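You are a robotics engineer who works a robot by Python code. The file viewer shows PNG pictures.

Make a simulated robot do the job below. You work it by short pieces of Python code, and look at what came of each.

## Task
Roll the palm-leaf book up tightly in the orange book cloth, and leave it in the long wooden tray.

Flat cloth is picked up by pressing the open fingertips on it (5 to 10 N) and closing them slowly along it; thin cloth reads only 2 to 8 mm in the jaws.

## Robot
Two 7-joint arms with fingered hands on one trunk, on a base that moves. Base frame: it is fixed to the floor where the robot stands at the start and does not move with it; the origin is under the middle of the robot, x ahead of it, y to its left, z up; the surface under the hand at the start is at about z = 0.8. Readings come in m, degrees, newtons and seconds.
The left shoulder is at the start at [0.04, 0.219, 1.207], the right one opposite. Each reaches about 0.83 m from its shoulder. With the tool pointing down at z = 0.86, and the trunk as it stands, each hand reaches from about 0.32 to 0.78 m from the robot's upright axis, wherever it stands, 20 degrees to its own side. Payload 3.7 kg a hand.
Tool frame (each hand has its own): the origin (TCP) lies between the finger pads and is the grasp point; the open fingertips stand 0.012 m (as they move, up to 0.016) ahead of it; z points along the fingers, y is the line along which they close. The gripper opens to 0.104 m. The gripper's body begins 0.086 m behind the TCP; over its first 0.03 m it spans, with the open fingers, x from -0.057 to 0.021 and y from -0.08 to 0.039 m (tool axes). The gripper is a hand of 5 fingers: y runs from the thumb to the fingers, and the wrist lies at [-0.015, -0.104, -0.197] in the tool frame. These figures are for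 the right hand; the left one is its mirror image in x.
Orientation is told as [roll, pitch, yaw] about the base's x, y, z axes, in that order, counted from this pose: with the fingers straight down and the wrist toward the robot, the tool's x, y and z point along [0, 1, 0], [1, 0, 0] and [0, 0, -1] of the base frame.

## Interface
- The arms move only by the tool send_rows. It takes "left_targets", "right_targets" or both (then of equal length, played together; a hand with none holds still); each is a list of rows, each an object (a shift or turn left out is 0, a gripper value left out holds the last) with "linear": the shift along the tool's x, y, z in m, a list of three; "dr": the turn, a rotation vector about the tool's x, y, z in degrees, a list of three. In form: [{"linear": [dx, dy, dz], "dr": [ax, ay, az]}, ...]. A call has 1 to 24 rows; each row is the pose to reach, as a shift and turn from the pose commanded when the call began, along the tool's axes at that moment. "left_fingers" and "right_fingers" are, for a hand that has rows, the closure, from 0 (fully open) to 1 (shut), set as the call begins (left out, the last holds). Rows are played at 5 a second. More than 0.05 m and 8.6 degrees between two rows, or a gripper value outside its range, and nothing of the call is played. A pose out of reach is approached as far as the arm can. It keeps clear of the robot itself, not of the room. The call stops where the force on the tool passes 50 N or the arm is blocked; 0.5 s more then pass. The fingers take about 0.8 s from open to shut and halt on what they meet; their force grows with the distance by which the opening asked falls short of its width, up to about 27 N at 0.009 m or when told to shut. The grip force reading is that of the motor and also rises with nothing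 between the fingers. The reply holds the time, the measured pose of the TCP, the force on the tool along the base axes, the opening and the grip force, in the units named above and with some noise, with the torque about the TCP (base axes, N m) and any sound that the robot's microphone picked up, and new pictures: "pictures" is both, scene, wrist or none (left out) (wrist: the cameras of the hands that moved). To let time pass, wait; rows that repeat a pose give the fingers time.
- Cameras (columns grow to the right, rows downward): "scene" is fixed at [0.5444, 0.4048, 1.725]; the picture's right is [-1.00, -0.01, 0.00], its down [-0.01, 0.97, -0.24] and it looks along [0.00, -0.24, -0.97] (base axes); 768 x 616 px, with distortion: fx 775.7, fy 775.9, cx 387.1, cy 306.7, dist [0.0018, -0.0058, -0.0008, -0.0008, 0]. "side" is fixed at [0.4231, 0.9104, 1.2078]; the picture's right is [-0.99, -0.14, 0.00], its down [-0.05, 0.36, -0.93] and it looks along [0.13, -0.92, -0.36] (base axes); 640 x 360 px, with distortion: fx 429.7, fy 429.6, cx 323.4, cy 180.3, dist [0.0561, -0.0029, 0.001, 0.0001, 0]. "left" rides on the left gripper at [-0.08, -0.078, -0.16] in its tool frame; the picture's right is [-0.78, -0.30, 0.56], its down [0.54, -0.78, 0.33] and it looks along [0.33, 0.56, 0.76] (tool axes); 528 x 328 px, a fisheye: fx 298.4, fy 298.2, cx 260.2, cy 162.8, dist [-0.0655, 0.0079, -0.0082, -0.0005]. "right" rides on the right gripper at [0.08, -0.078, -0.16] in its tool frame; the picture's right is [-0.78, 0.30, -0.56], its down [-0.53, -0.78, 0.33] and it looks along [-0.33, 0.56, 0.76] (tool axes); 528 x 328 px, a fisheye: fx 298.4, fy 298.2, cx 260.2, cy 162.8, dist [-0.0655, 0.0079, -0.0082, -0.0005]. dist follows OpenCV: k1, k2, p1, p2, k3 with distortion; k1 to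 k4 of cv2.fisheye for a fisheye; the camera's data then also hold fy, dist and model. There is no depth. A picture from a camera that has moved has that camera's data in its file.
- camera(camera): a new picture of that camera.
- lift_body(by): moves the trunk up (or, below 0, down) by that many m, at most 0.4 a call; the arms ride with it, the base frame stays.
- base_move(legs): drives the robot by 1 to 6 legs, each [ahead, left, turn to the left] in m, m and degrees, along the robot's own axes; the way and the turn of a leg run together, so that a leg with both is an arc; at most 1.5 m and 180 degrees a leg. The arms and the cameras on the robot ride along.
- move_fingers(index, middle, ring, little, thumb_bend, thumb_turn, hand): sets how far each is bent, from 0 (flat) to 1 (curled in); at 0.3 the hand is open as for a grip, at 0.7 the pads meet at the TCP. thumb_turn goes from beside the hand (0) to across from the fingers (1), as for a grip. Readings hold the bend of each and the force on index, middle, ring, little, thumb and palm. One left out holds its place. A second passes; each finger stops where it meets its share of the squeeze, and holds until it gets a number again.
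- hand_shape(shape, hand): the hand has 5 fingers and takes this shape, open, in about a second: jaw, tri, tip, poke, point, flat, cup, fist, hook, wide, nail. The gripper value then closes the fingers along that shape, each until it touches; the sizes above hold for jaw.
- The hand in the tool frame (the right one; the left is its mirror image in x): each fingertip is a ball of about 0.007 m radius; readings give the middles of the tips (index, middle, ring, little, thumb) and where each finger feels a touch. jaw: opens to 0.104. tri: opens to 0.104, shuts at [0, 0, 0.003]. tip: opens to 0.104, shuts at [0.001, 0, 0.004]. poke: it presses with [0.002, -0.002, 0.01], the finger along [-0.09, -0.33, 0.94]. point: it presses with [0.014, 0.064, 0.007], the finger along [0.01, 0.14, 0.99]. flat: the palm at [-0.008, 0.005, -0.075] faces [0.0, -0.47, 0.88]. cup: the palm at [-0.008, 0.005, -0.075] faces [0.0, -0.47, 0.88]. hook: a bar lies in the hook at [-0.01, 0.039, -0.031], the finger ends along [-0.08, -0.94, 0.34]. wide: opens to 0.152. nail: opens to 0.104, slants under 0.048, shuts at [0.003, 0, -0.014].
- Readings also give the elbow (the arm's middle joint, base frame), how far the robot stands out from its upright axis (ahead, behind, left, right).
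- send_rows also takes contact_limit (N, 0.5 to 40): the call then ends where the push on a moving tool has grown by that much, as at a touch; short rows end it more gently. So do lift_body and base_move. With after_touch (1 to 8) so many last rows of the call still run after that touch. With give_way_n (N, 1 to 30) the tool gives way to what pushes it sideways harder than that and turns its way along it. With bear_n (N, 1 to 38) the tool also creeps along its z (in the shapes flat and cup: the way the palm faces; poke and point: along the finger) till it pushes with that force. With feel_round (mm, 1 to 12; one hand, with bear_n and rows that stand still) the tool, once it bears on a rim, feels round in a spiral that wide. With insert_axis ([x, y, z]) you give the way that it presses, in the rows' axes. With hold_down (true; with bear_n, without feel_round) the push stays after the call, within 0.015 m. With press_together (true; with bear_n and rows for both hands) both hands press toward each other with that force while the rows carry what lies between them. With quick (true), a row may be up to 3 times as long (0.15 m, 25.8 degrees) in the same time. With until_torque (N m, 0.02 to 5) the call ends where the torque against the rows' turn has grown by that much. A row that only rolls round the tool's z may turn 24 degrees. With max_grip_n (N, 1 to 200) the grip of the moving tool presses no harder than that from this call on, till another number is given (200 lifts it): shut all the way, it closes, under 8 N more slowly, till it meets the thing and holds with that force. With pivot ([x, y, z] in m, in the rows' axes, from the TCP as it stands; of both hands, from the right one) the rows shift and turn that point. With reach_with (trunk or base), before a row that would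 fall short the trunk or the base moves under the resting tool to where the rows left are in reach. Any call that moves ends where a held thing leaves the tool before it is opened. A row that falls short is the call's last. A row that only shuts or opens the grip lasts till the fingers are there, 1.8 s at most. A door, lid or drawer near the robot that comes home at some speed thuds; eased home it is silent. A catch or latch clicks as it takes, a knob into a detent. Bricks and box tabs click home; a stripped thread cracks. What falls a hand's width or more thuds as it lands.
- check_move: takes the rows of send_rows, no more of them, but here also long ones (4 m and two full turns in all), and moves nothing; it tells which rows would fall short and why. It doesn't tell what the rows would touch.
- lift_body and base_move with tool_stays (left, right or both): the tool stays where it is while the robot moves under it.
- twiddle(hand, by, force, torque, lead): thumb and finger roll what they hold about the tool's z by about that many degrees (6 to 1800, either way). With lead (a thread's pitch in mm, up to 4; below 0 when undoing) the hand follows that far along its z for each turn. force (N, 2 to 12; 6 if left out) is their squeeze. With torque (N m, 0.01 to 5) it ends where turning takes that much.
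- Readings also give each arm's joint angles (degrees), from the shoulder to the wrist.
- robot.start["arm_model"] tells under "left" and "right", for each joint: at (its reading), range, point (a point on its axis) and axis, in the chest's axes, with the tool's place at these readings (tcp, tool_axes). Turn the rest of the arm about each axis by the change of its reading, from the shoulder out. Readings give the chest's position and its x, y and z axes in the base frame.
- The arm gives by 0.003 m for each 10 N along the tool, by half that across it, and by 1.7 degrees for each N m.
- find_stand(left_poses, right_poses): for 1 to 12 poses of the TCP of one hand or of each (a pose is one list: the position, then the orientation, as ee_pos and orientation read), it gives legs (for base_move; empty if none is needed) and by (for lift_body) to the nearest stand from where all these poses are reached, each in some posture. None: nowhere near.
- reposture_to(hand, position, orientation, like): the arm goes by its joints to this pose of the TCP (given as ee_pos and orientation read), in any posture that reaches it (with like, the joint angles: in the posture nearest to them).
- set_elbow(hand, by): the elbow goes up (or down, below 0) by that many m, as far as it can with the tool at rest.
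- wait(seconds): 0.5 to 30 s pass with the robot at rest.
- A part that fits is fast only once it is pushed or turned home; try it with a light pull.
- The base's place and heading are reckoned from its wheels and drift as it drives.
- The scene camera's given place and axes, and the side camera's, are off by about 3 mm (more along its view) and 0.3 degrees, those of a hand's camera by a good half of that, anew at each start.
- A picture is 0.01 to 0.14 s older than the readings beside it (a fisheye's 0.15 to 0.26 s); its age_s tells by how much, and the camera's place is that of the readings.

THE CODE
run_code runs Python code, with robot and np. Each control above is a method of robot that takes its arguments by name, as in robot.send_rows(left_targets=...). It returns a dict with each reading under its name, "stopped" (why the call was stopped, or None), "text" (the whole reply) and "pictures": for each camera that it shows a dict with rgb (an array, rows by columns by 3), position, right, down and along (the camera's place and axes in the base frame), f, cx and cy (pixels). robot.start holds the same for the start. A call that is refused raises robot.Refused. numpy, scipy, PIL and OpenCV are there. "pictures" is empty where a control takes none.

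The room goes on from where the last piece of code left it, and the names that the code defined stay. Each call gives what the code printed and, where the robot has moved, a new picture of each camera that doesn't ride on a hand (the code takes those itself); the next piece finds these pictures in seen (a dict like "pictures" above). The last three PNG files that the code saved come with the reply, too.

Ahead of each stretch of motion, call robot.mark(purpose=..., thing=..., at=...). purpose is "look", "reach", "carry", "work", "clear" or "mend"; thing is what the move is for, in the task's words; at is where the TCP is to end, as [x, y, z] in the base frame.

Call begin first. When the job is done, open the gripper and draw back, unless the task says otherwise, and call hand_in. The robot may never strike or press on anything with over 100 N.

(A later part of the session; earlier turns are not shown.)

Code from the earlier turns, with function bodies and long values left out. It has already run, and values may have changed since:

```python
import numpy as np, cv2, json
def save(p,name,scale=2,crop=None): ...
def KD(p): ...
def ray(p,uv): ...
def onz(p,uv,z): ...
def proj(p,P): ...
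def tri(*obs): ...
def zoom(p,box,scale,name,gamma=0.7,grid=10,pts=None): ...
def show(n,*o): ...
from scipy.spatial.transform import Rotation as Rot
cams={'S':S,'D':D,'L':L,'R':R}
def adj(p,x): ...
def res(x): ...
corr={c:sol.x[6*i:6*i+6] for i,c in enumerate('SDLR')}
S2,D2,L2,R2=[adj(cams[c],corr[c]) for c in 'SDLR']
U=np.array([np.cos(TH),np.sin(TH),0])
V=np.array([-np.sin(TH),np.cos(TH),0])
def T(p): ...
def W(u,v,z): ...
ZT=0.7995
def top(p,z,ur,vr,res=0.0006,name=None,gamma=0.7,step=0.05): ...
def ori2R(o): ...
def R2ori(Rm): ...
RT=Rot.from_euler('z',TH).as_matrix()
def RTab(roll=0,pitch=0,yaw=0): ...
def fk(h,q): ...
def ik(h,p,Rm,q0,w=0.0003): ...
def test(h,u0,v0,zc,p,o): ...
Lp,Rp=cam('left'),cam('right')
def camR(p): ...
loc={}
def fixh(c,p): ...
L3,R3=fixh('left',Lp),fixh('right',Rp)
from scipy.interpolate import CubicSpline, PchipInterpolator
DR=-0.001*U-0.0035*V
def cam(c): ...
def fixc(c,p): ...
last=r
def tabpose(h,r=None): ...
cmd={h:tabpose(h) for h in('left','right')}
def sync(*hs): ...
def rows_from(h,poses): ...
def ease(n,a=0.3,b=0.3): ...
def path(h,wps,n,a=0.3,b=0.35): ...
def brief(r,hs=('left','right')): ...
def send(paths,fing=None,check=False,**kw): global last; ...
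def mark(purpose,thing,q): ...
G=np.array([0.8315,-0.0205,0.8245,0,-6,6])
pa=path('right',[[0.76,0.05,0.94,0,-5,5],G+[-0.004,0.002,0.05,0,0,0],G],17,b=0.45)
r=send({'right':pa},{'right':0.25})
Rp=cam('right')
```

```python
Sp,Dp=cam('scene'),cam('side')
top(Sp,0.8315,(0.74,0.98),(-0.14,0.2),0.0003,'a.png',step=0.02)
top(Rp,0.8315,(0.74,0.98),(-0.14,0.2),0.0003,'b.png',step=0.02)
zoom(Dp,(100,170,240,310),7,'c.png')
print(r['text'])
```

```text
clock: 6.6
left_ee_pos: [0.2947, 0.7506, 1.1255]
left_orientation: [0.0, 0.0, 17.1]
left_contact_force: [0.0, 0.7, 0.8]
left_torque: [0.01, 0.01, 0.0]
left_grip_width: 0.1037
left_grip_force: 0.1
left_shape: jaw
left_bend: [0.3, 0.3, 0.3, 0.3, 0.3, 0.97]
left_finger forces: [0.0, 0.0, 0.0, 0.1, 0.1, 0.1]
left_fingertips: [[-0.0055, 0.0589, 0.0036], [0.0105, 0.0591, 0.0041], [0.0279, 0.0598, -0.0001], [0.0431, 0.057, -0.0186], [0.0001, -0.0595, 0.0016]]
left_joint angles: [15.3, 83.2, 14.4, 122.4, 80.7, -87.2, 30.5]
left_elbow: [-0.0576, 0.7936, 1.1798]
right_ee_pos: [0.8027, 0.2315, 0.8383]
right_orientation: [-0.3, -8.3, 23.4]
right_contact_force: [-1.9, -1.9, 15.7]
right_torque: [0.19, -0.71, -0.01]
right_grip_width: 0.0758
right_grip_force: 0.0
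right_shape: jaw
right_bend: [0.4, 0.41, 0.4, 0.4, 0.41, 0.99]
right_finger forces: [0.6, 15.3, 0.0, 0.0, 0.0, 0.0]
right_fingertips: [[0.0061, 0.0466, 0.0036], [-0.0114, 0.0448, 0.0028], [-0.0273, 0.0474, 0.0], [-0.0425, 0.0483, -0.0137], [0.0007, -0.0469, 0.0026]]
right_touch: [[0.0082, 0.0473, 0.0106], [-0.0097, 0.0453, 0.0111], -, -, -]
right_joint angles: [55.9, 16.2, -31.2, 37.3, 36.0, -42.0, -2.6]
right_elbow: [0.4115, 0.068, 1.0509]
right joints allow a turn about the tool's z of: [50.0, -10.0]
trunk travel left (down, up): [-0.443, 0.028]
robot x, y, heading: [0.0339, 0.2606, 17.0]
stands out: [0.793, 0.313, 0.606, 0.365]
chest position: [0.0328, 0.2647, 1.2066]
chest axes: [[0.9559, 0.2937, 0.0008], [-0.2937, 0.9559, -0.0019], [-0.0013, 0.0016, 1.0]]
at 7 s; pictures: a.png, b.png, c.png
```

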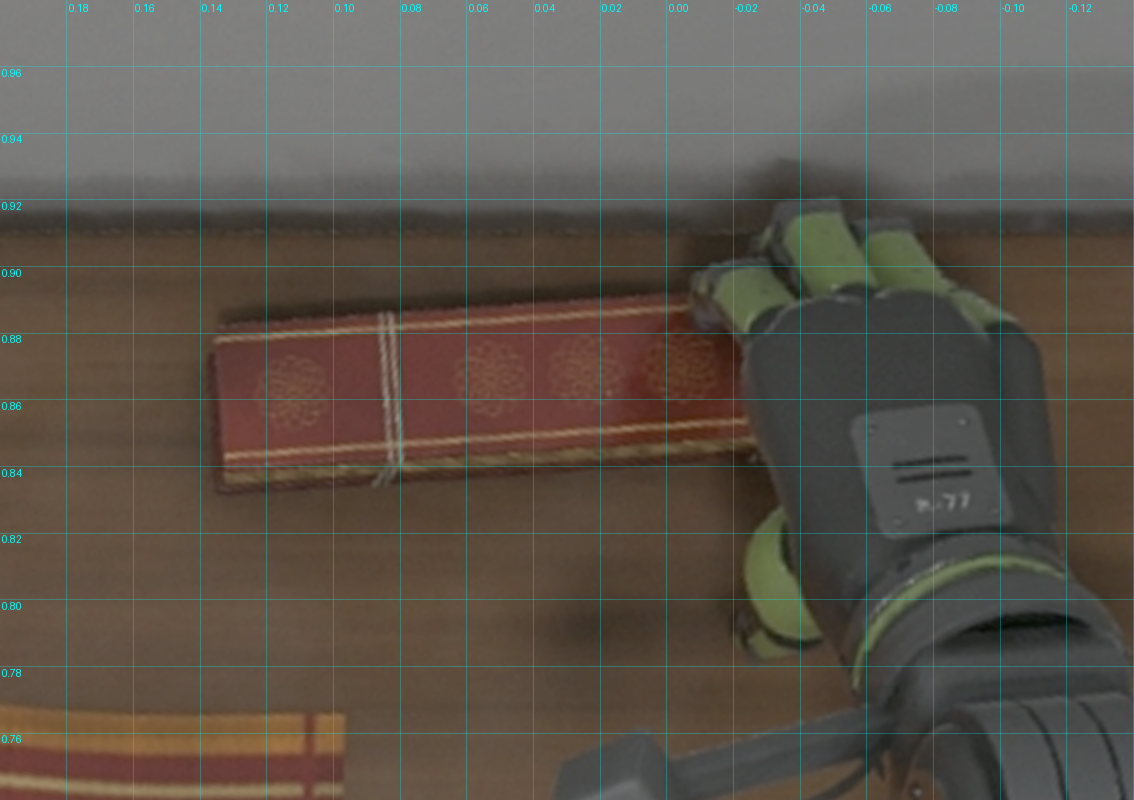

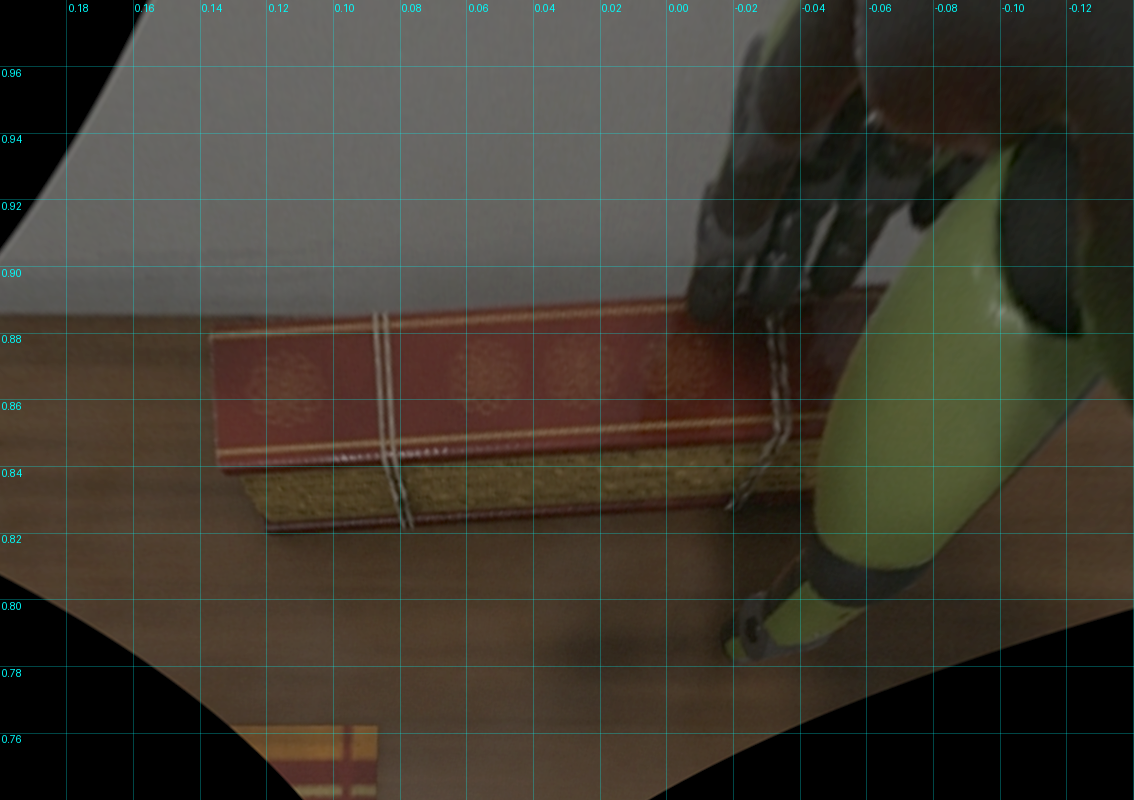

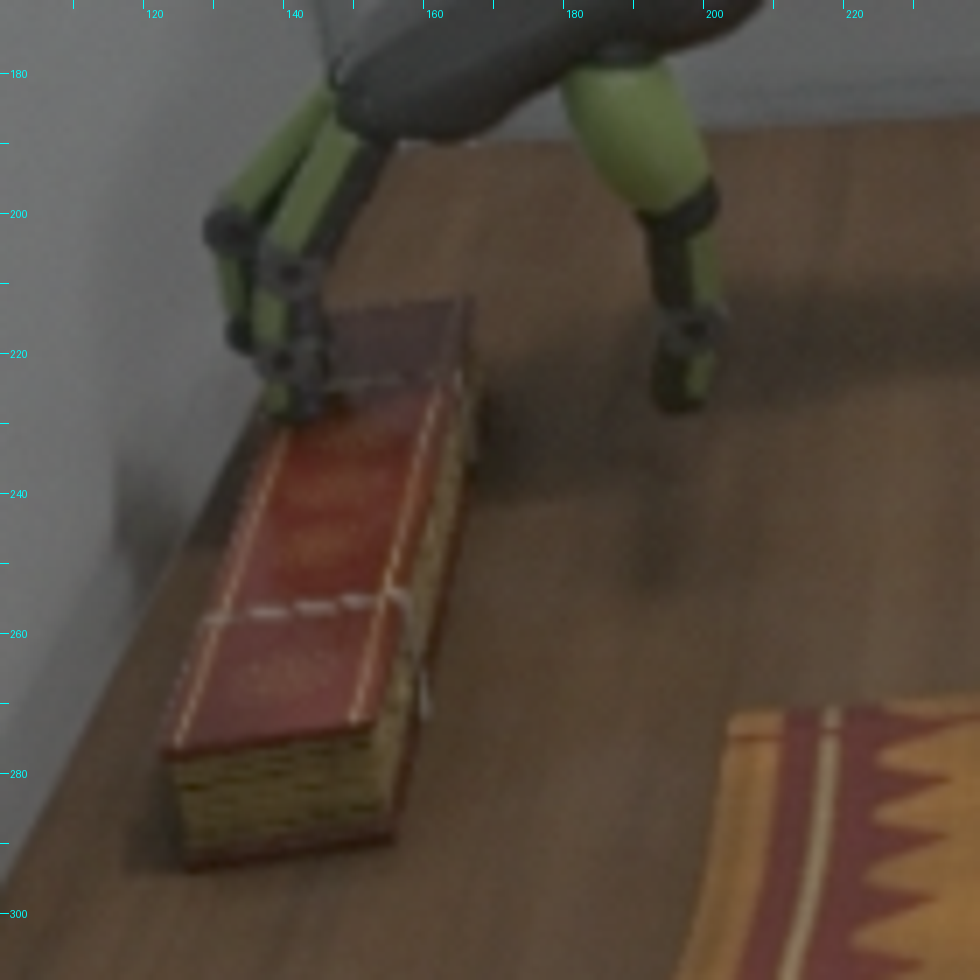

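```python
print('far wall foot',T(onz(L3,(310,217),0)),T(onz(L3,(404,158),0)),'top of skirting',T(onz(L3,(304,210),0.08)))
for c in [(0.868,0.0295,0.8245,0,-10,4),(0.867,0.0295,0.8245,0,-14,4),(0.867,0.0295,0.8245,0,-18,4)]:
    G=np.array(c,float)
    pa=path('right',[[0.834,-0.018,0.855,0,-8,6],[0.85,0.008,0.864,0,G[4]+2,5],G+[0,0,0.024,0,0,0],G],12)
    send({'right':pa},check=True)
    test('right',0.109,0.2425,1.207,c[:3],c[3:])
```

```text
far wall foot [ 0.9313  0.9655 -0.    ] [0.928  0.4366 0.    ] top of skirting [0.9454 0.9526 0.08  ]
right max step 0.014215382884056004 1.1521390843366228
right hand would fall short: row 11, 12 (row 11: the arm is stretched; short by 0.005 m and 0.0 degrees; the last pose is in reach with the trunk moved by -0.05 m; with reach_with the robot looks for a place from which the rows are in reach)
right fingertips at the last pose, as now bent (base frame): [[0.858, 0.308, 0.83], [0.863, 0.292, 0.831], [0.87, 0.278, 0.834], [0.875, 0.262, 0.848], [0.775, 0.269, 0.815]]
right (0.868, 0.0295, 0.8245) (0, -10, 4) q [ 66.   2.  -9.   8.  16. -24.  -9.] err 0.0039 elbow [0.446 0.014 1.097]
right max step 0.01411920689796067 1.8583536476657188
every row is in reach
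right fingertips at the last pose, as now bent (base frame): [[0.857, 0.308, 0.833], [0.862, 0.292, 0.834], [0.869, 0.277, 0.837], [0.872, 0.261, 0.851], [0.775, 0.269, 0.811]]
right (0.867, 0.0295, 0.8245) (0, -14, 4) q [ 65.   2.  -2.   8.  13. -23. -14.] err 0.0002 elbow [0.444 0.012 1.094]
right max step 0.01446948289694098 3.6303198848548366
every row is in reach
right fingertips at the last pose, as now bent (base frame): [[0.856, 0.308, 0.836], [0.861, 0.291, 0.837], [0.868, 0.277, 0.84], [0.871, 0.261, 0.854], [0.776, 0.27, 0.808]]
right (0.867, 0.0295, 0.8245) (0, -18, 4) q [ 57.   3.  -7.  24.  16. -25.  -9.] err 0.0000 elbow [0.423 0.006 1.05 ]
at 7 s; pictures: scene, side
```

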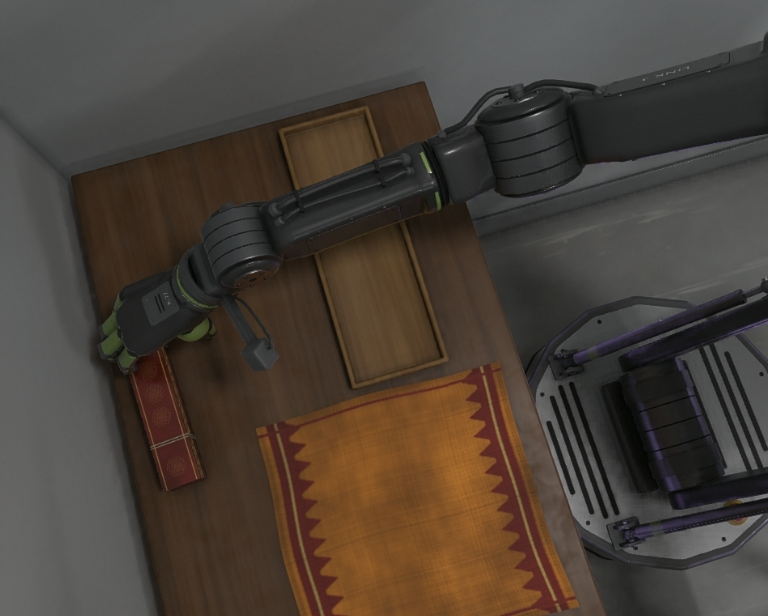

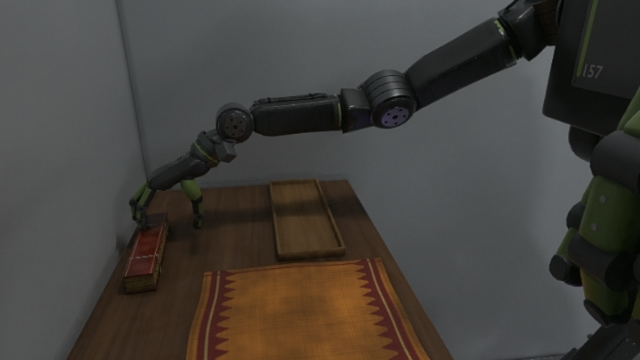

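```python
G=np.array([0.867,0.0295,0.822,0,-15,4])
mark('mend','palm-leaf book',G)
pa=path('right',[[0.832,-0.019,0.850,0,-7,6],[0.846,0.004,0.859,0,-12,5],G+[-0.002,0,0.03,0,0,0]],7,a=0.25,b=0.25)
r=send({'right':pa})
Rp=cam('right');zoom(Rp,(0,0,528,328),2.2,'right.png',grid=20)
top(Rp,0.8315,(0.74,0.98),(-0.14,0.2),0.0003,'b.png',step=0.02)
```

```text
t 9.1 stopped None
right pose [  0.8623   0.0274   0.8534   0.2    -14.9      4.    ] F [ 0.8 -0.6  0.6] w 0.0768 gf 0.0 ff [0.0, 0.0, 0.0, 0.1, 0.0, 0.0] 
   q [56.1, 11.4, -31.8, 37.6, 26.1, -36.0, 7.9] elbow [ 0.42  -0.031  1.048]
["right joints allow a turn about the tool's z of: [50.0, -10.0]"]
at 9 s; pictures: scene, side, right.png, b.png
```

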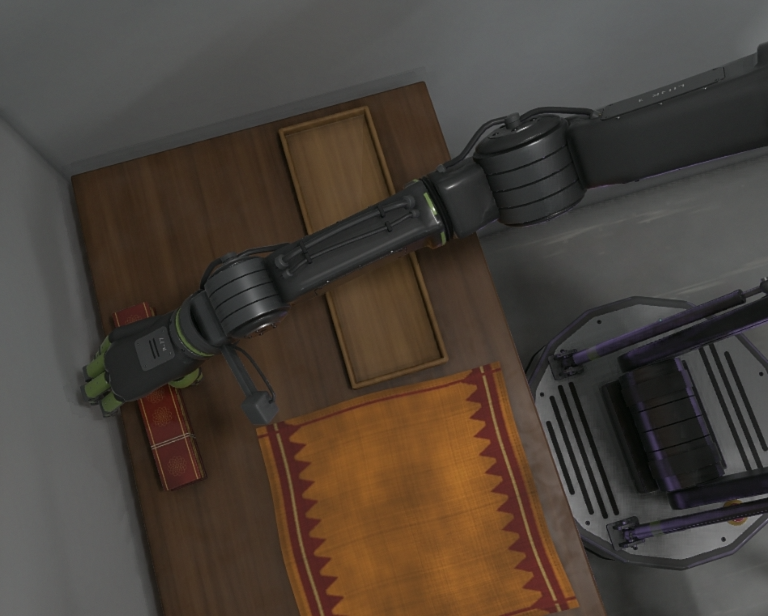

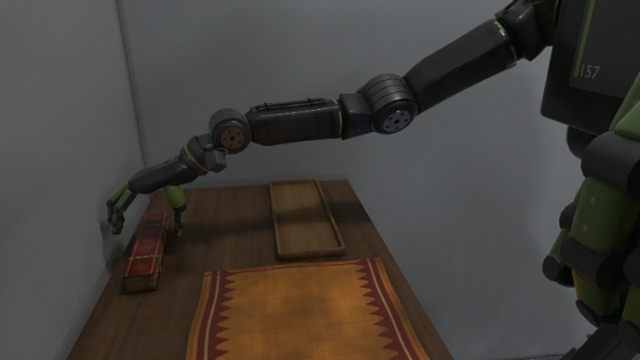

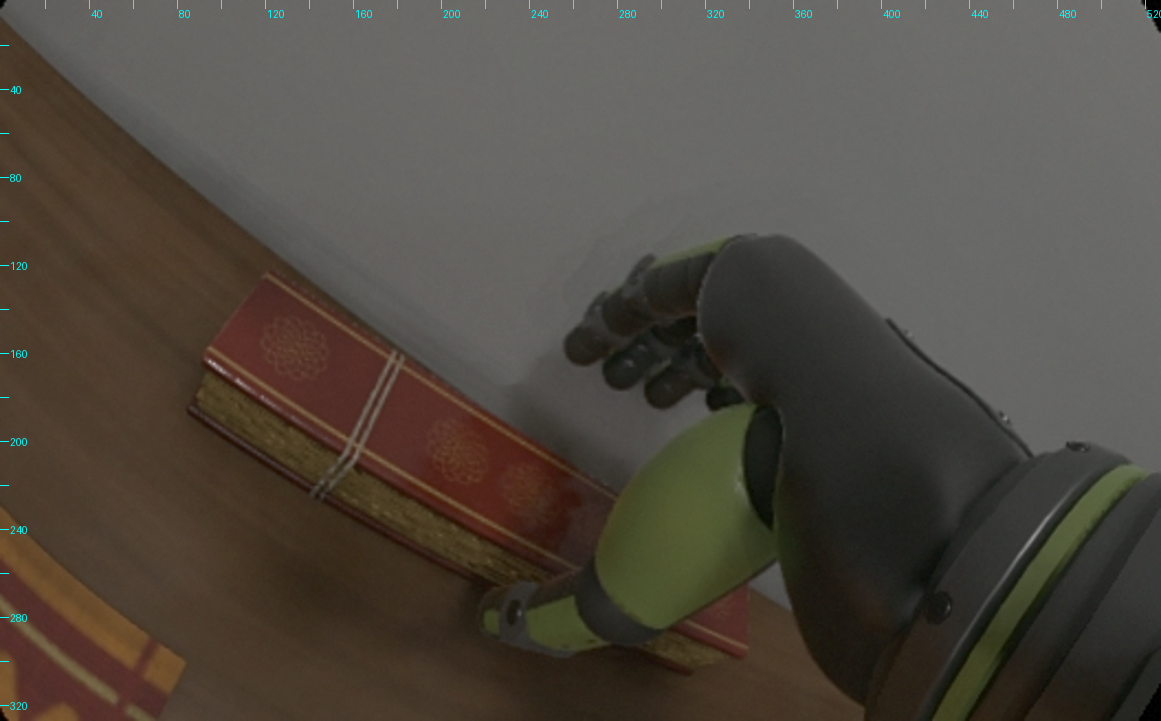

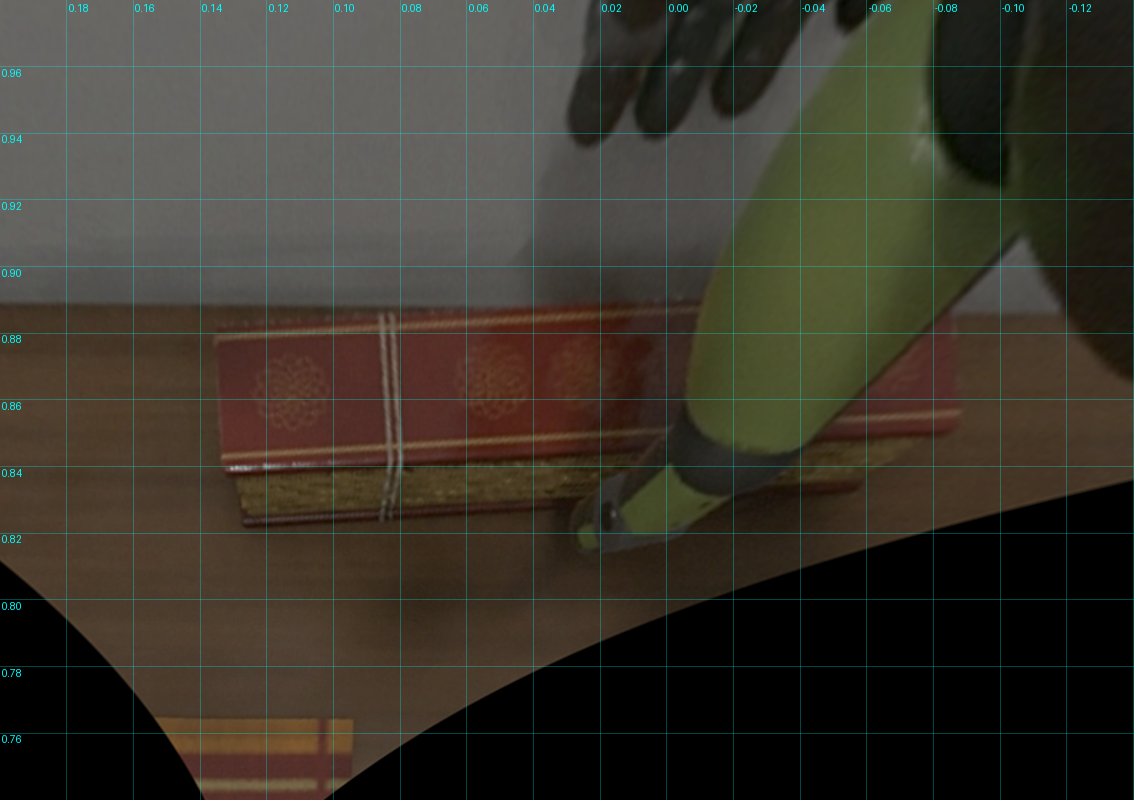

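```python
sync('right')
G=np.array([0.8665,0.029,0.8222,0,-15,3.8])
mark('reach','palm-leaf book',G)
r=send({'right':path('right',[G],5,a=0.3,b=0.5)},{'right':0.36})
if not r['stopped'] and abs(r['right_contact_force'][2])<4:
    r=send({'right':[G]},{'right':1.0},max_grip_n=7.5)
    print(r['right_fingertips'],r.get('right_touch'))
Rp=cam('right');zoom(Rp,(0,0,528,328),2.2,'right.png',grid=20)
top(Rp,0.8315,(0.74,0.98),(-0.14,0.2),0.0003,'b.png',step=0.02)
```

```text
t 10.6 stopped None
right pose [  0.868    0.0271   0.8231  -0.1    -15.       3.7   ] F [-1.   0.3  2. ] w 0.0661 gf 0.1 ff [0.0, 0.1, 0.0, 0.1, 2.6, 0.0] 
   q [59.3, 7.2, -31.6, 23.1, 28.8, -26.8, 2.6] elbow [ 0.433 -0.012  1.06 ]
["right joints allow a turn about the tool's z of: [0.0, 0.0]"]
t 12.3 stopped None
right pose [  0.8674   0.0265   0.8218  -0.2    -15.       3.8   ] F [-1.1  0.6  1.9] w 0.0421 gf 7.8 ff [2.9, 0.9, 2.0, 0.1, 6.8, 0.0] 
   q [59.1, 7.3, -31.6, 23.3, 28.8, -26.8, 2.6] elbow [ 0.431 -0.012  1.06 ]
["right joints allow a turn about the tool's z of: [0.0, 0.0]"]
[[0.0064, 0.0223, 0.0042], [-0.0106, 0.0251, 0.0043], [-0.0285, 0.0245, -0.0002], [-0.0429, 0.043, -0.0116], [0.0001, -0.0352, 0.0023]] [[0.0065, 0.0182, 0.0031], [-0.0115, 0.0186, 0.0017], [-0.0276, 0.0195, -0.0007], None, [0.0001, -0.0295, 0.0045]]
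at 12 s; pictures: scene, side, right.png, b.png
```

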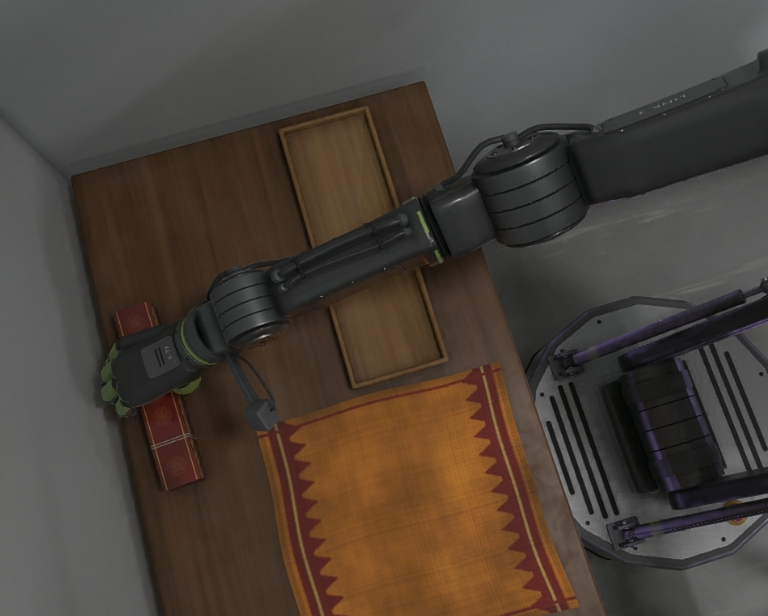

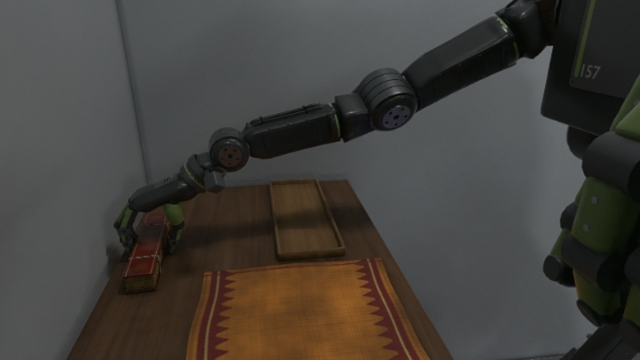

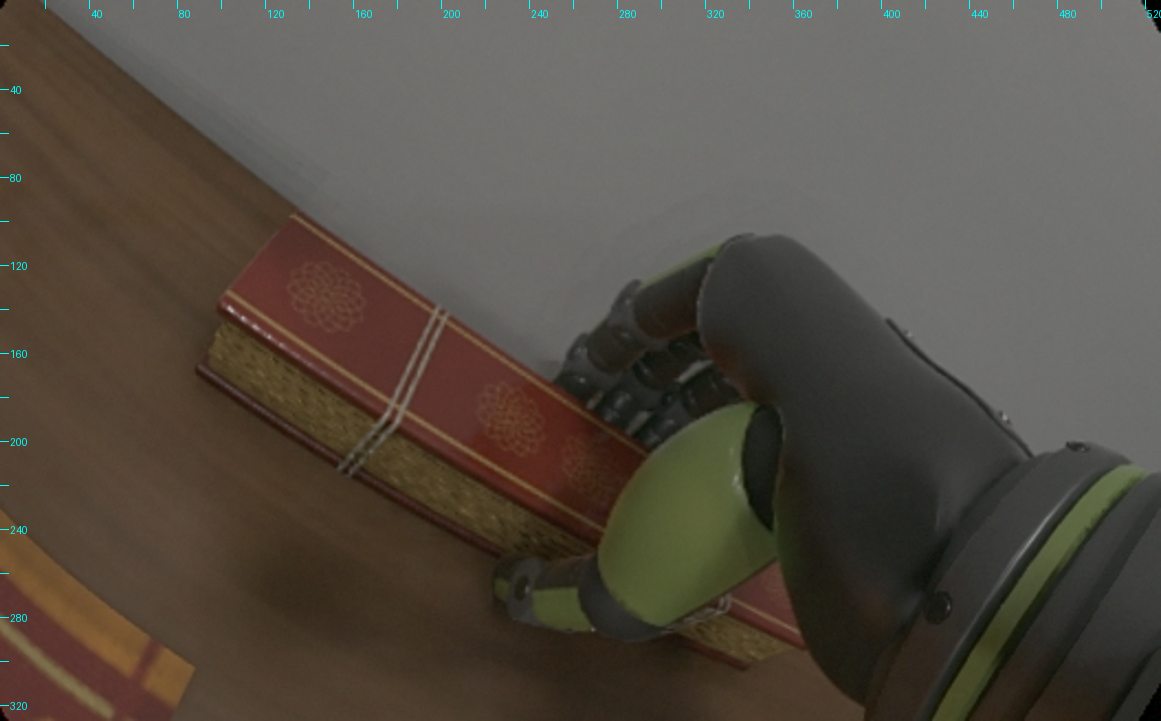

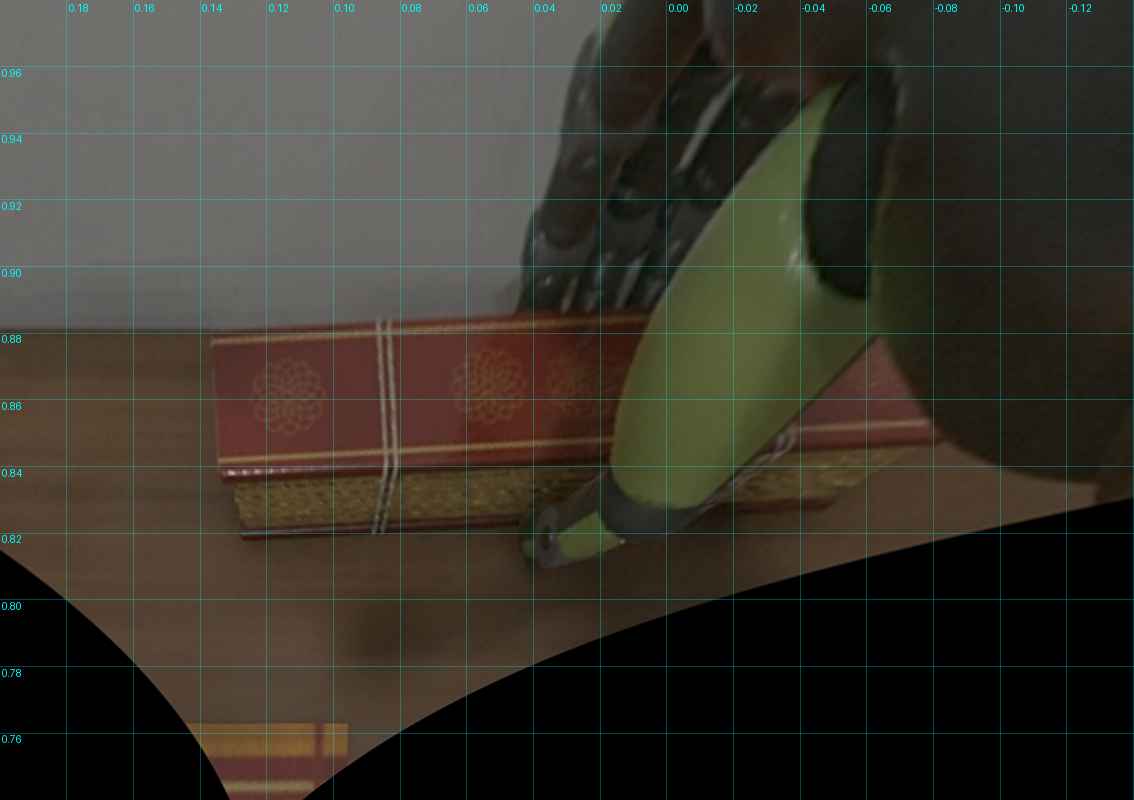

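```python
sync('left')
PL=np.array([0.6615,0.239,0.8238,0,-15,-0.4])
pr=path('right',[[0.862,0.032,0.848,0,-15,3.6],[0.80,0.10,0.872,0,-15,2.4],[0.685,0.216,0.862,0,-15,0.1],PL+[0,0,0.014,0,0,0]],15,a=0.35,b=0.4)
pl=path('left',[[0.60,0.55,1.04,0,0,-2],[0.68,0.47,0.93,0,0,-4]],15,a=0.35,b=0.4)
send({'right':pr,'left':pl},check=True)
mark('carry','palm-leaf book',PL)
r=send({'right':pr,'left':pl},max_grip_n=11)
print(r['right_fingertips'],r.get('right_touch'))
Rp=cam('right');Lp=cam('left');zoom(Rp,(0,0,528,328),2.2,'right.png',grid=20);zoom(Lp,(0,0,528,328),2.2,'left.png',grid=20)
top(Rp,0.8315+0.016,(0.56,0.80),(0.08,0.42),0.0003,'b.png',step=0.02)
```

```text
right max step 0.0328509532956848 0.4604763835365726
left max step 0.0305693779323256 0.3781038316917189
every row is in reach
left fingertips at the last pose, as now bent (base frame): [[0.565, 0.659, 0.929], [0.562, 0.676, 0.928], [0.559, 0.693, 0.932], [0.553, 0.707, 0.951], [0.45, 0.638, 0.93]]
right fingertips at the last pose, as now bent (base frame): [[0.58, 0.44, 0.839], [0.586, 0.424, 0.839], [0.59, 0.407, 0.843], [0.609, 0.397, 0.859], [0.528, 0.418, 0.824]]
t 16.7 stopped None
right pose [  0.6629   0.2392   0.8365  -0.3    -15.1     -0.7   ] F [ 1.   0.7 -1.7] w 0.0402 gf 10.6 ff [5.6, 2.8, 1.5, 0.0, 10.1, 0.0] 
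   q [29.3, 4.0, -48.0, 90.0, -15.3, -72.3, 51.4] elbow [0.315 0.011 0.939]
left pose [ 0.6785  0.4695  0.933  -0.1     0.2    -3.6   ] F [ 0.3 -0.5 -0.6] w 0.1037 gf 0.1 ff [0.0, 0.1, 0.0, 0.0, 0.0, 0.1] 
   q [-63.3, 142.6, 35.1, 98.9, 60.8, -31.4, 79.0] elbow [0.395 0.641 1.306]
["left joints allow a turn about the tool's z of: [10.0, -20.0]", "right joints allow a turn about the tool's z of: [30.0, -160.0]"]
[[0.0064, 0.0223, 0.0042], [-0.0109, 0.0226, 0.0042], [-0.0285, 0.0245, -0.0002], [-0.0429, 0.043, -0.0116], [0.0001, -0.0347, 0.0029]] [[0.0057, 0.0184, 0.0029], [-0.0104, 0.0178, 0.0021], [-0.0281, 0.0188, -0.0014], None, [-0.001, -0.0296, 0.0045]]
at 17 s; pictures: scene, side, right.png, left.png, b.png
```

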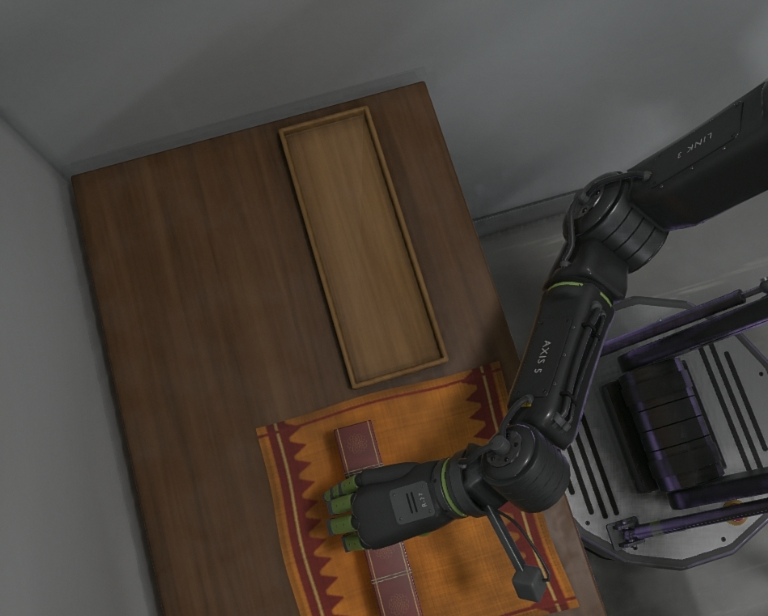

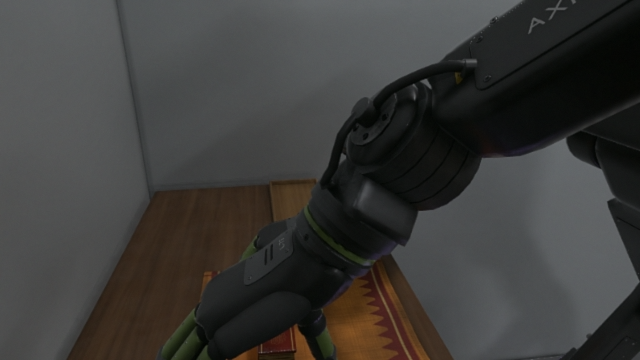

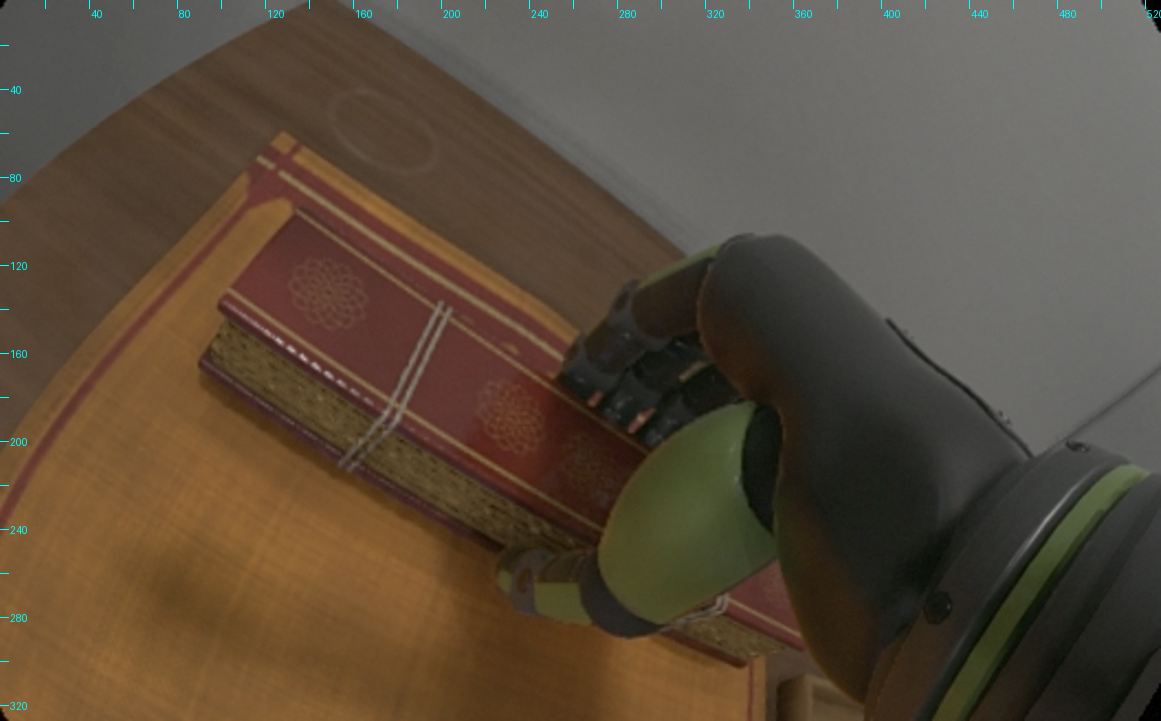

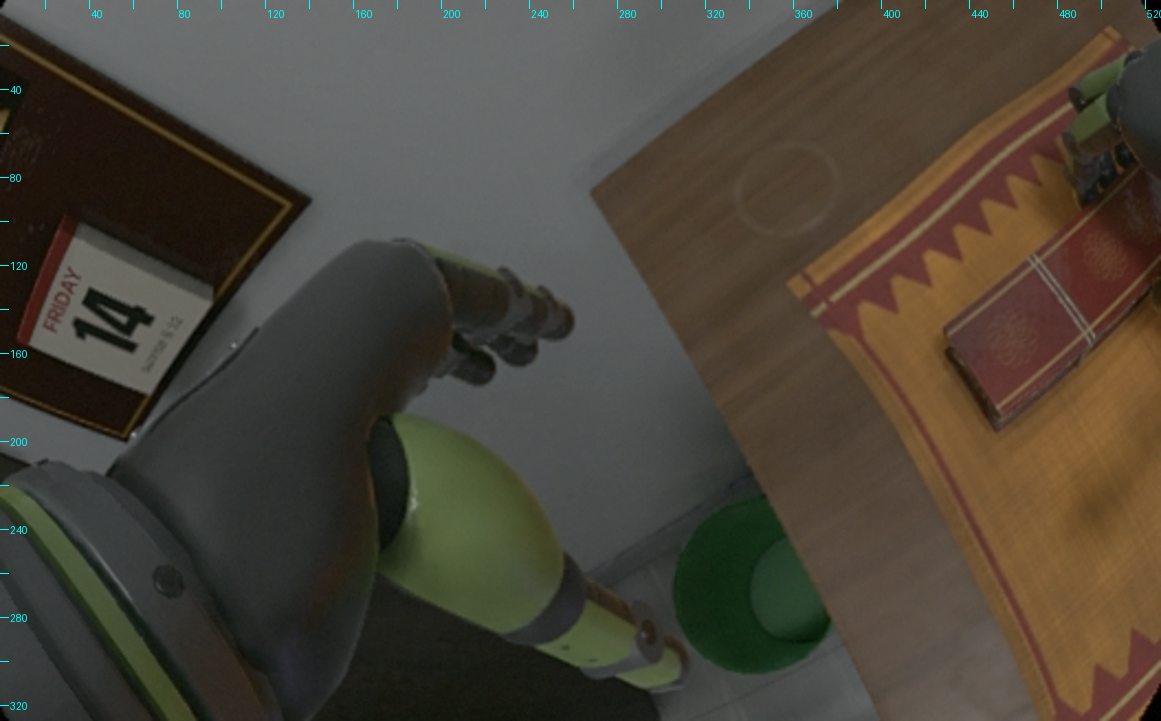

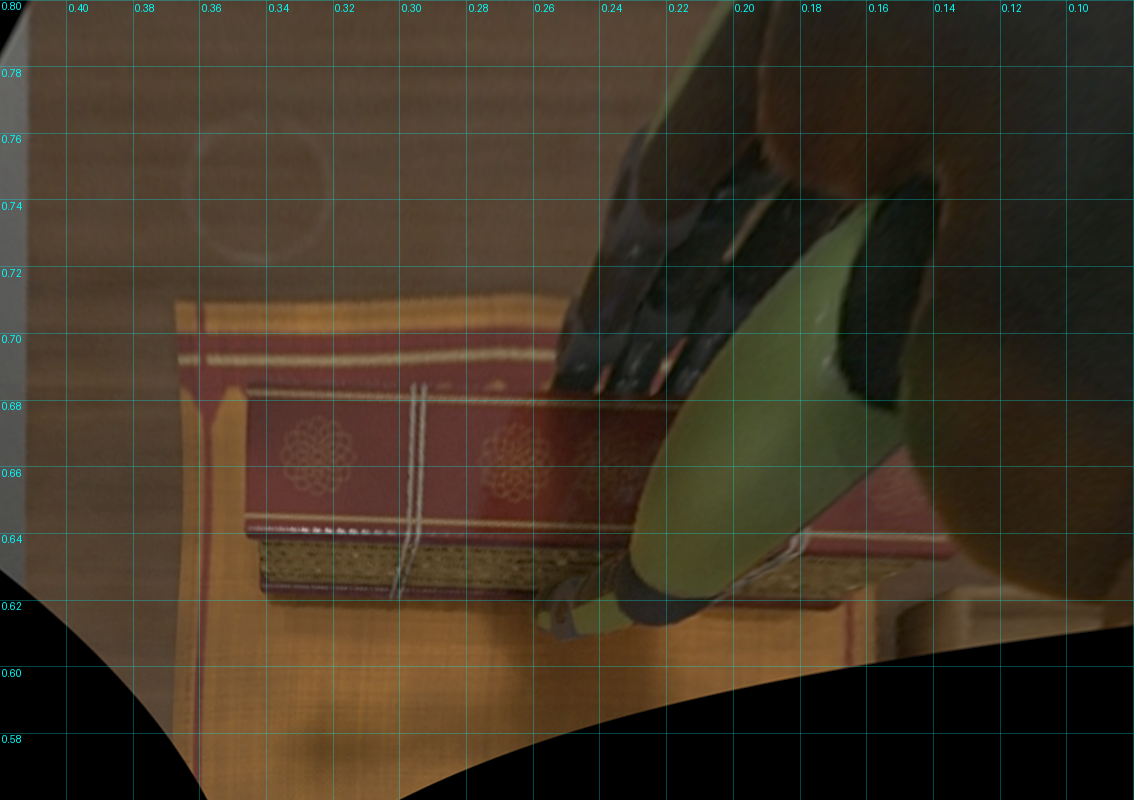

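```python
sync('right')
PL=np.array([0.6625,0.2392,0.8232,-0.3,-15,0.1])
mark('carry','palm-leaf book',PL)
r=send({'right':path('right',[PL],4,a=0.2,b=0.6)})
# joint-space paths for the left arm, computed only
q0=np.array(r['left_joint angles']);off=np.r_[T(r['chest position'])]
print(off, fk('left',q0)[0]+off)
for tgt in [(0.70,0.43,0.93,0,0,-4),(0.62,0.50,0.98,0,0,-4),(0.55,0.55,1.0,0,0,-4)]:
  for qs in ([35,25,-15,85,0,-80,10.],[40,50,-40,90,30,-70,20.]):
    q1,e,pts=ik('left',np.array(tgt[:3])-off,ori2R(tgt[3:]),np.array(qs))
    print(tgt,np.round(q1),round(e,4),pts[3]+off)
    for s in (0.2,0.4,0.6,0.8):
        a,b,pts=fk('left',q0+(q1-q0)*s);print('   ',np.round(a+off,3),np.round(R2ori(b)),'elbow',np.round(pts[3]+off,2),'wrist',np.round(pts[5]+off,2))
```

```text
t 17.9 stopped None
right pose [  0.6609   0.2385   0.8221  -0.4    -15.       0.3   ] F [-0.4 -0.4 -2.3] w 0.0402 gf 10.6 ff [5.7, 3.0, 1.5, 0.1, 10.2, 0.0] 
   q [28.4, 4.6, -48.3, 88.7, -15.3, -69.7, 51.5] elbow [0.313 0.007 0.935]
["right joints allow a turn about the tool's z of: [30.0, -150.0]"]
[0.1145 0.2412 1.2056] [0.6766 0.4719 0.936 ]
(0.7, 0.43, 0.93, 0, 0, -4) [ 37.  12. -14.  92.  15. -89.  11.] 0.0 [0.3574 0.5213 0.9721]
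    [0.665 0.729 1.031] [ 13. -13.  15.] elbow [0.27 0.74 1.3 ] wrist [0.53 0.66 1.2 ]
    [0.575 0.862 1.002] [ 14. -13.  30.] elbow [0.17 0.77 1.21] wrist [0.46 0.76 1.17]
    [0.549 0.83  0.896] [ 9. -4. 33.] elbow [0.17 0.74 1.07] wrist [0.46 0.75 1.09]
    [0.62  0.663 0.846] [ 2.  3. 20.] elbow [0.25 0.65 0.98] wrist [0.53 0.64 1.05]
(0.7, 0.43, 0.93, 0, 0, -4) [ 48.  31. -40.  92.  33. -80.  32.] 0.0 [0.3692 0.6113 1.0321]
    [0.661 0.722 1.024] [ 10. -11.  17.] elbow [0.28 0.73 1.32] wrist [0.53 0.66 1.2 ]
    [0.576 0.844 0.996] [  9. -10.  33.] elbow [0.19 0.77 1.24] wrist [0.47 0.76 1.17]
    [0.559 0.805 0.9  ] [ 3. -1. 35.] elbow [0.18 0.76 1.13] wrist [0.47 0.75 1.1 ]
    [0.628 0.644 0.858] [-2.  5. 20.] elbow [0.25 0.71 1.04] wrist [0.54 0.63 1.06]
(0.62, 0.5, 0.98, 0, 0, -4) [  31.   23.   -4.  113.   25. -103.   10.] 0.0 [0.3212 0.5784 0.9659]
    [0.657 0.689 1.023] [13. -9. 12.] elbow [0.28 0.73 1.31] wrist [0.53 0.63 1.2 ]
    [0.578 0.801 1.019] [ 15. -10.  24.] elbow [0.18 0.77 1.23] wrist [0.47 0.71 1.19]
    [0.54  0.786 0.957] [11. -3. 27.] elbow [0.16 0.76 1.1 ] wrist [0.45 0.71 1.15]
    [0.571 0.669 0.924] [ 4.  2. 16.] elbow [0.22 0.69 1.  ] wrist [0.48 0.64 1.13]
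(0.62, 0.5, 0.98, 0, 0, -4) [ 42.  50. -33. 113.  45. -85.  35.] 0.0 [0.3085 0.6926 1.0602]
    [0.657 0.674 1.018] [11. -8. 13.] elbow [0.29 0.72 1.33] wrist [0.53 0.62 1.2 ]
    [0.586 0.775 1.02 ] [11. -8. 25.] elbow [0.2  0.76 1.28] wrist [0.48 0.7  1.2 ]
    [0.553 0.76  0.969] [ 6. -2. 27.] elbow [0.17 0.77 1.19] wrist [0.46 0.7  1.16]
    [0.579 0.653 0.94 ] [ 0.  3. 17.] elbow [0.21 0.75 1.1 ] wrist [0.48 0.64 1.14]
(0.55, 0.55, 1.0, 0, 0, -4) [  23.   28.    9.  125.   35. -111.    8.] 0.0 [0.2794 0.6118 0.9595]
    [0.652 0.659 1.018] [12. -7.  9.] elbow [0.28 0.73 1.31] wrist [0.53 0.61 1.2 ]
    [0.578 0.757 1.032] [15. -8. 19.] elbow [0.19 0.77 1.24] wrist [0.47 0.68 1.21]
    [0.527 0.756 0.996] [12. -3. 22.] elbow [0.16 0.76 1.12] wrist [0.43 0.69 1.19]
    [0.527 0.674 0.971] [ 6.  2. 13.] elbow [0.19 0.71 1.02] wrist [0.43 0.65 1.17]
(0.55, 0.55, 1.0, 0, 0, -4) [ 33.  71. -27. 125.  58. -76.  40.] 0.0 [0.2289 0.755  1.125 ]
    [0.654 0.627 1.009] [ 9. -5.  8.] elbow [0.31 0.7  1.34] wrist [0.54 0.59 1.2 ]
    [0.595 0.711 1.03 ] [11. -5. 17.] elbow [0.23 0.75 1.32] wrist [0.48 0.65 1.22]
    [0.55  0.715 1.011] [ 7. -2. 19.] elbow [0.18 0.77 1.26] wrist [0.45 0.67 1.2 ]
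    [0.54  0.652 0.99 ] [ 2.  1. 12.] elbow [0.18 0.77 1.18] wrist [0.44 0.64 1.19]
at 18 s; pictures: scene, side
```

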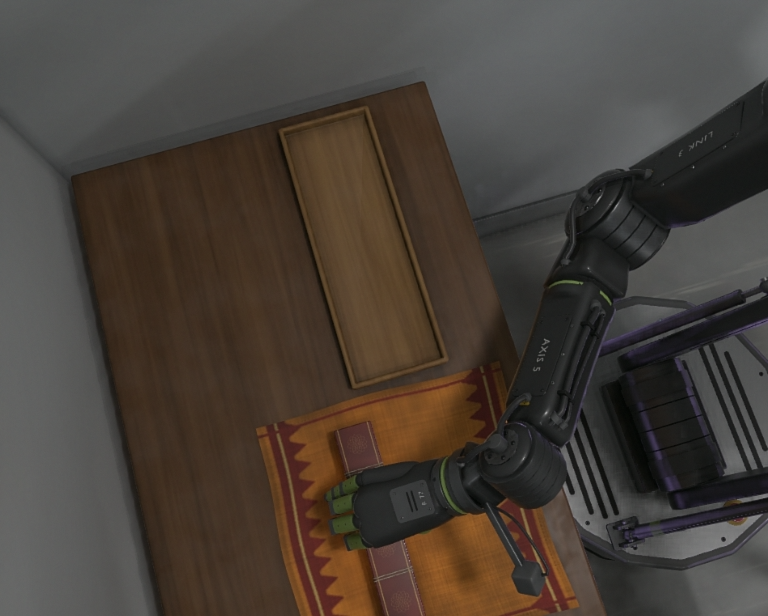

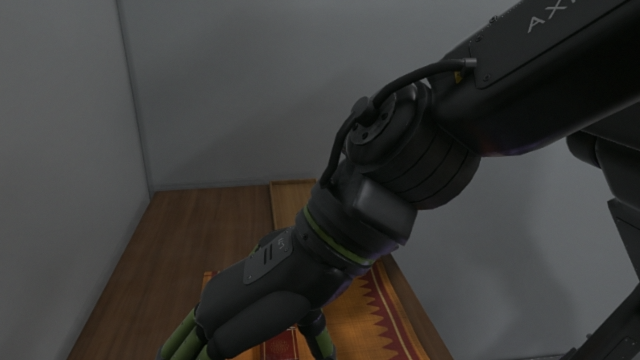

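```python
c=cmd['right'].copy()
HR=np.array([0.742,0.134,0.85,0,0,2])
mark('clear','palm-leaf book',HR)
first=[c+[0,0,-0.0005,0,0,0],c+[0,0,0.001,0,0.5,0]]
sv=cmd['right'].copy();cmd['right']=first[-1]
rest=path('right',[c+[0.0,0,0.028,0,4,0],[0.675,0.222,0.868,0,-7,0.5],[0.72,0.16,0.868,0,-2,1.5],HR],12,a=0.3,b=0.35)
cmd['right']=sv
pr=np.vstack([first,rest]);print(np.round(pr,3))
r=send({'right':pr},{'right':0.42})
Rp=cam('right');Lp=cam('left');zoom(Rp,(0,0,528,328),2.2,'right.png',grid=20);zoom(Lp,(0,0,528,328),2.2,'left.png',grid=20)
send({'left':path('left',[[0.742,0.345,0.85,0,0,-4]],8)},check=True)
```

```text
[[  0.662   0.239   0.823  -0.3   -15.      0.1  ]
 [  0.662   0.239   0.824  -0.3   -14.5     0.1  ]
 [  0.662   0.239   0.826  -0.3   -14.266   0.1  ]
 [  0.662   0.239   0.836  -0.3   -13.203   0.1  ]
 [  0.663   0.239   0.852  -0.298 -10.824   0.102]
 [  0.67    0.228   0.866  -0.064  -8.012   0.358]
 [  0.682   0.213   0.868   0.     -5.885   0.673]
 [  0.693   0.196   0.868   0.     -4.469   0.937]
 [  0.705   0.18    0.868   0.     -3.347   1.185]
 [  0.717   0.163   0.868   0.     -2.25    1.443]
 [  0.729   0.149   0.864   0.     -1.146   1.703]
 [  0.737   0.14    0.856   0.     -0.44    1.882]
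 [  0.741   0.135   0.851   0.     -0.082   1.978]
 [  0.742   0.134   0.85    0.      0.      2.   ]]
t 21.8 stopped None
right pose [0.7427 0.1326 0.8514 0.2    0.     2.1   ] F [-0.1  0.6  0.7] w 0.0616 gf 0.0 ff [0.0, 0.0, 0.0, 0.0, 0.1, 0.0] 
   q [43.9, 9.3, -35.0, 71.9, 13.5, -71.5, 28.5] elbow [ 0.379 -0.019  0.992]
["right joints allow a turn about the tool's z of: [70.0, -70.0]"]
left max step 0.028250112453771587 4.440892098500626e-16
left hand would fall short: row 3, 4, 5, 6, 7, 8 (row 3: joint 1, 2 at its end (1 is at the shoulder); short by 0.03 m and 0.0 degrees; another posture of the arm reaches the last pose; with reach_with the robot looks for a place from which the rows are in reach)
left fingertips at the last pose, as now bent (base frame): [[0.662, 0.559, 0.849], [0.659, 0.575, 0.848], [0.656, 0.592, 0.852], [0.649, 0.606, 0.871], [0.547, 0.537, 0.85]]
at 22 s; pictures: scene, side, right.png, left.png
```

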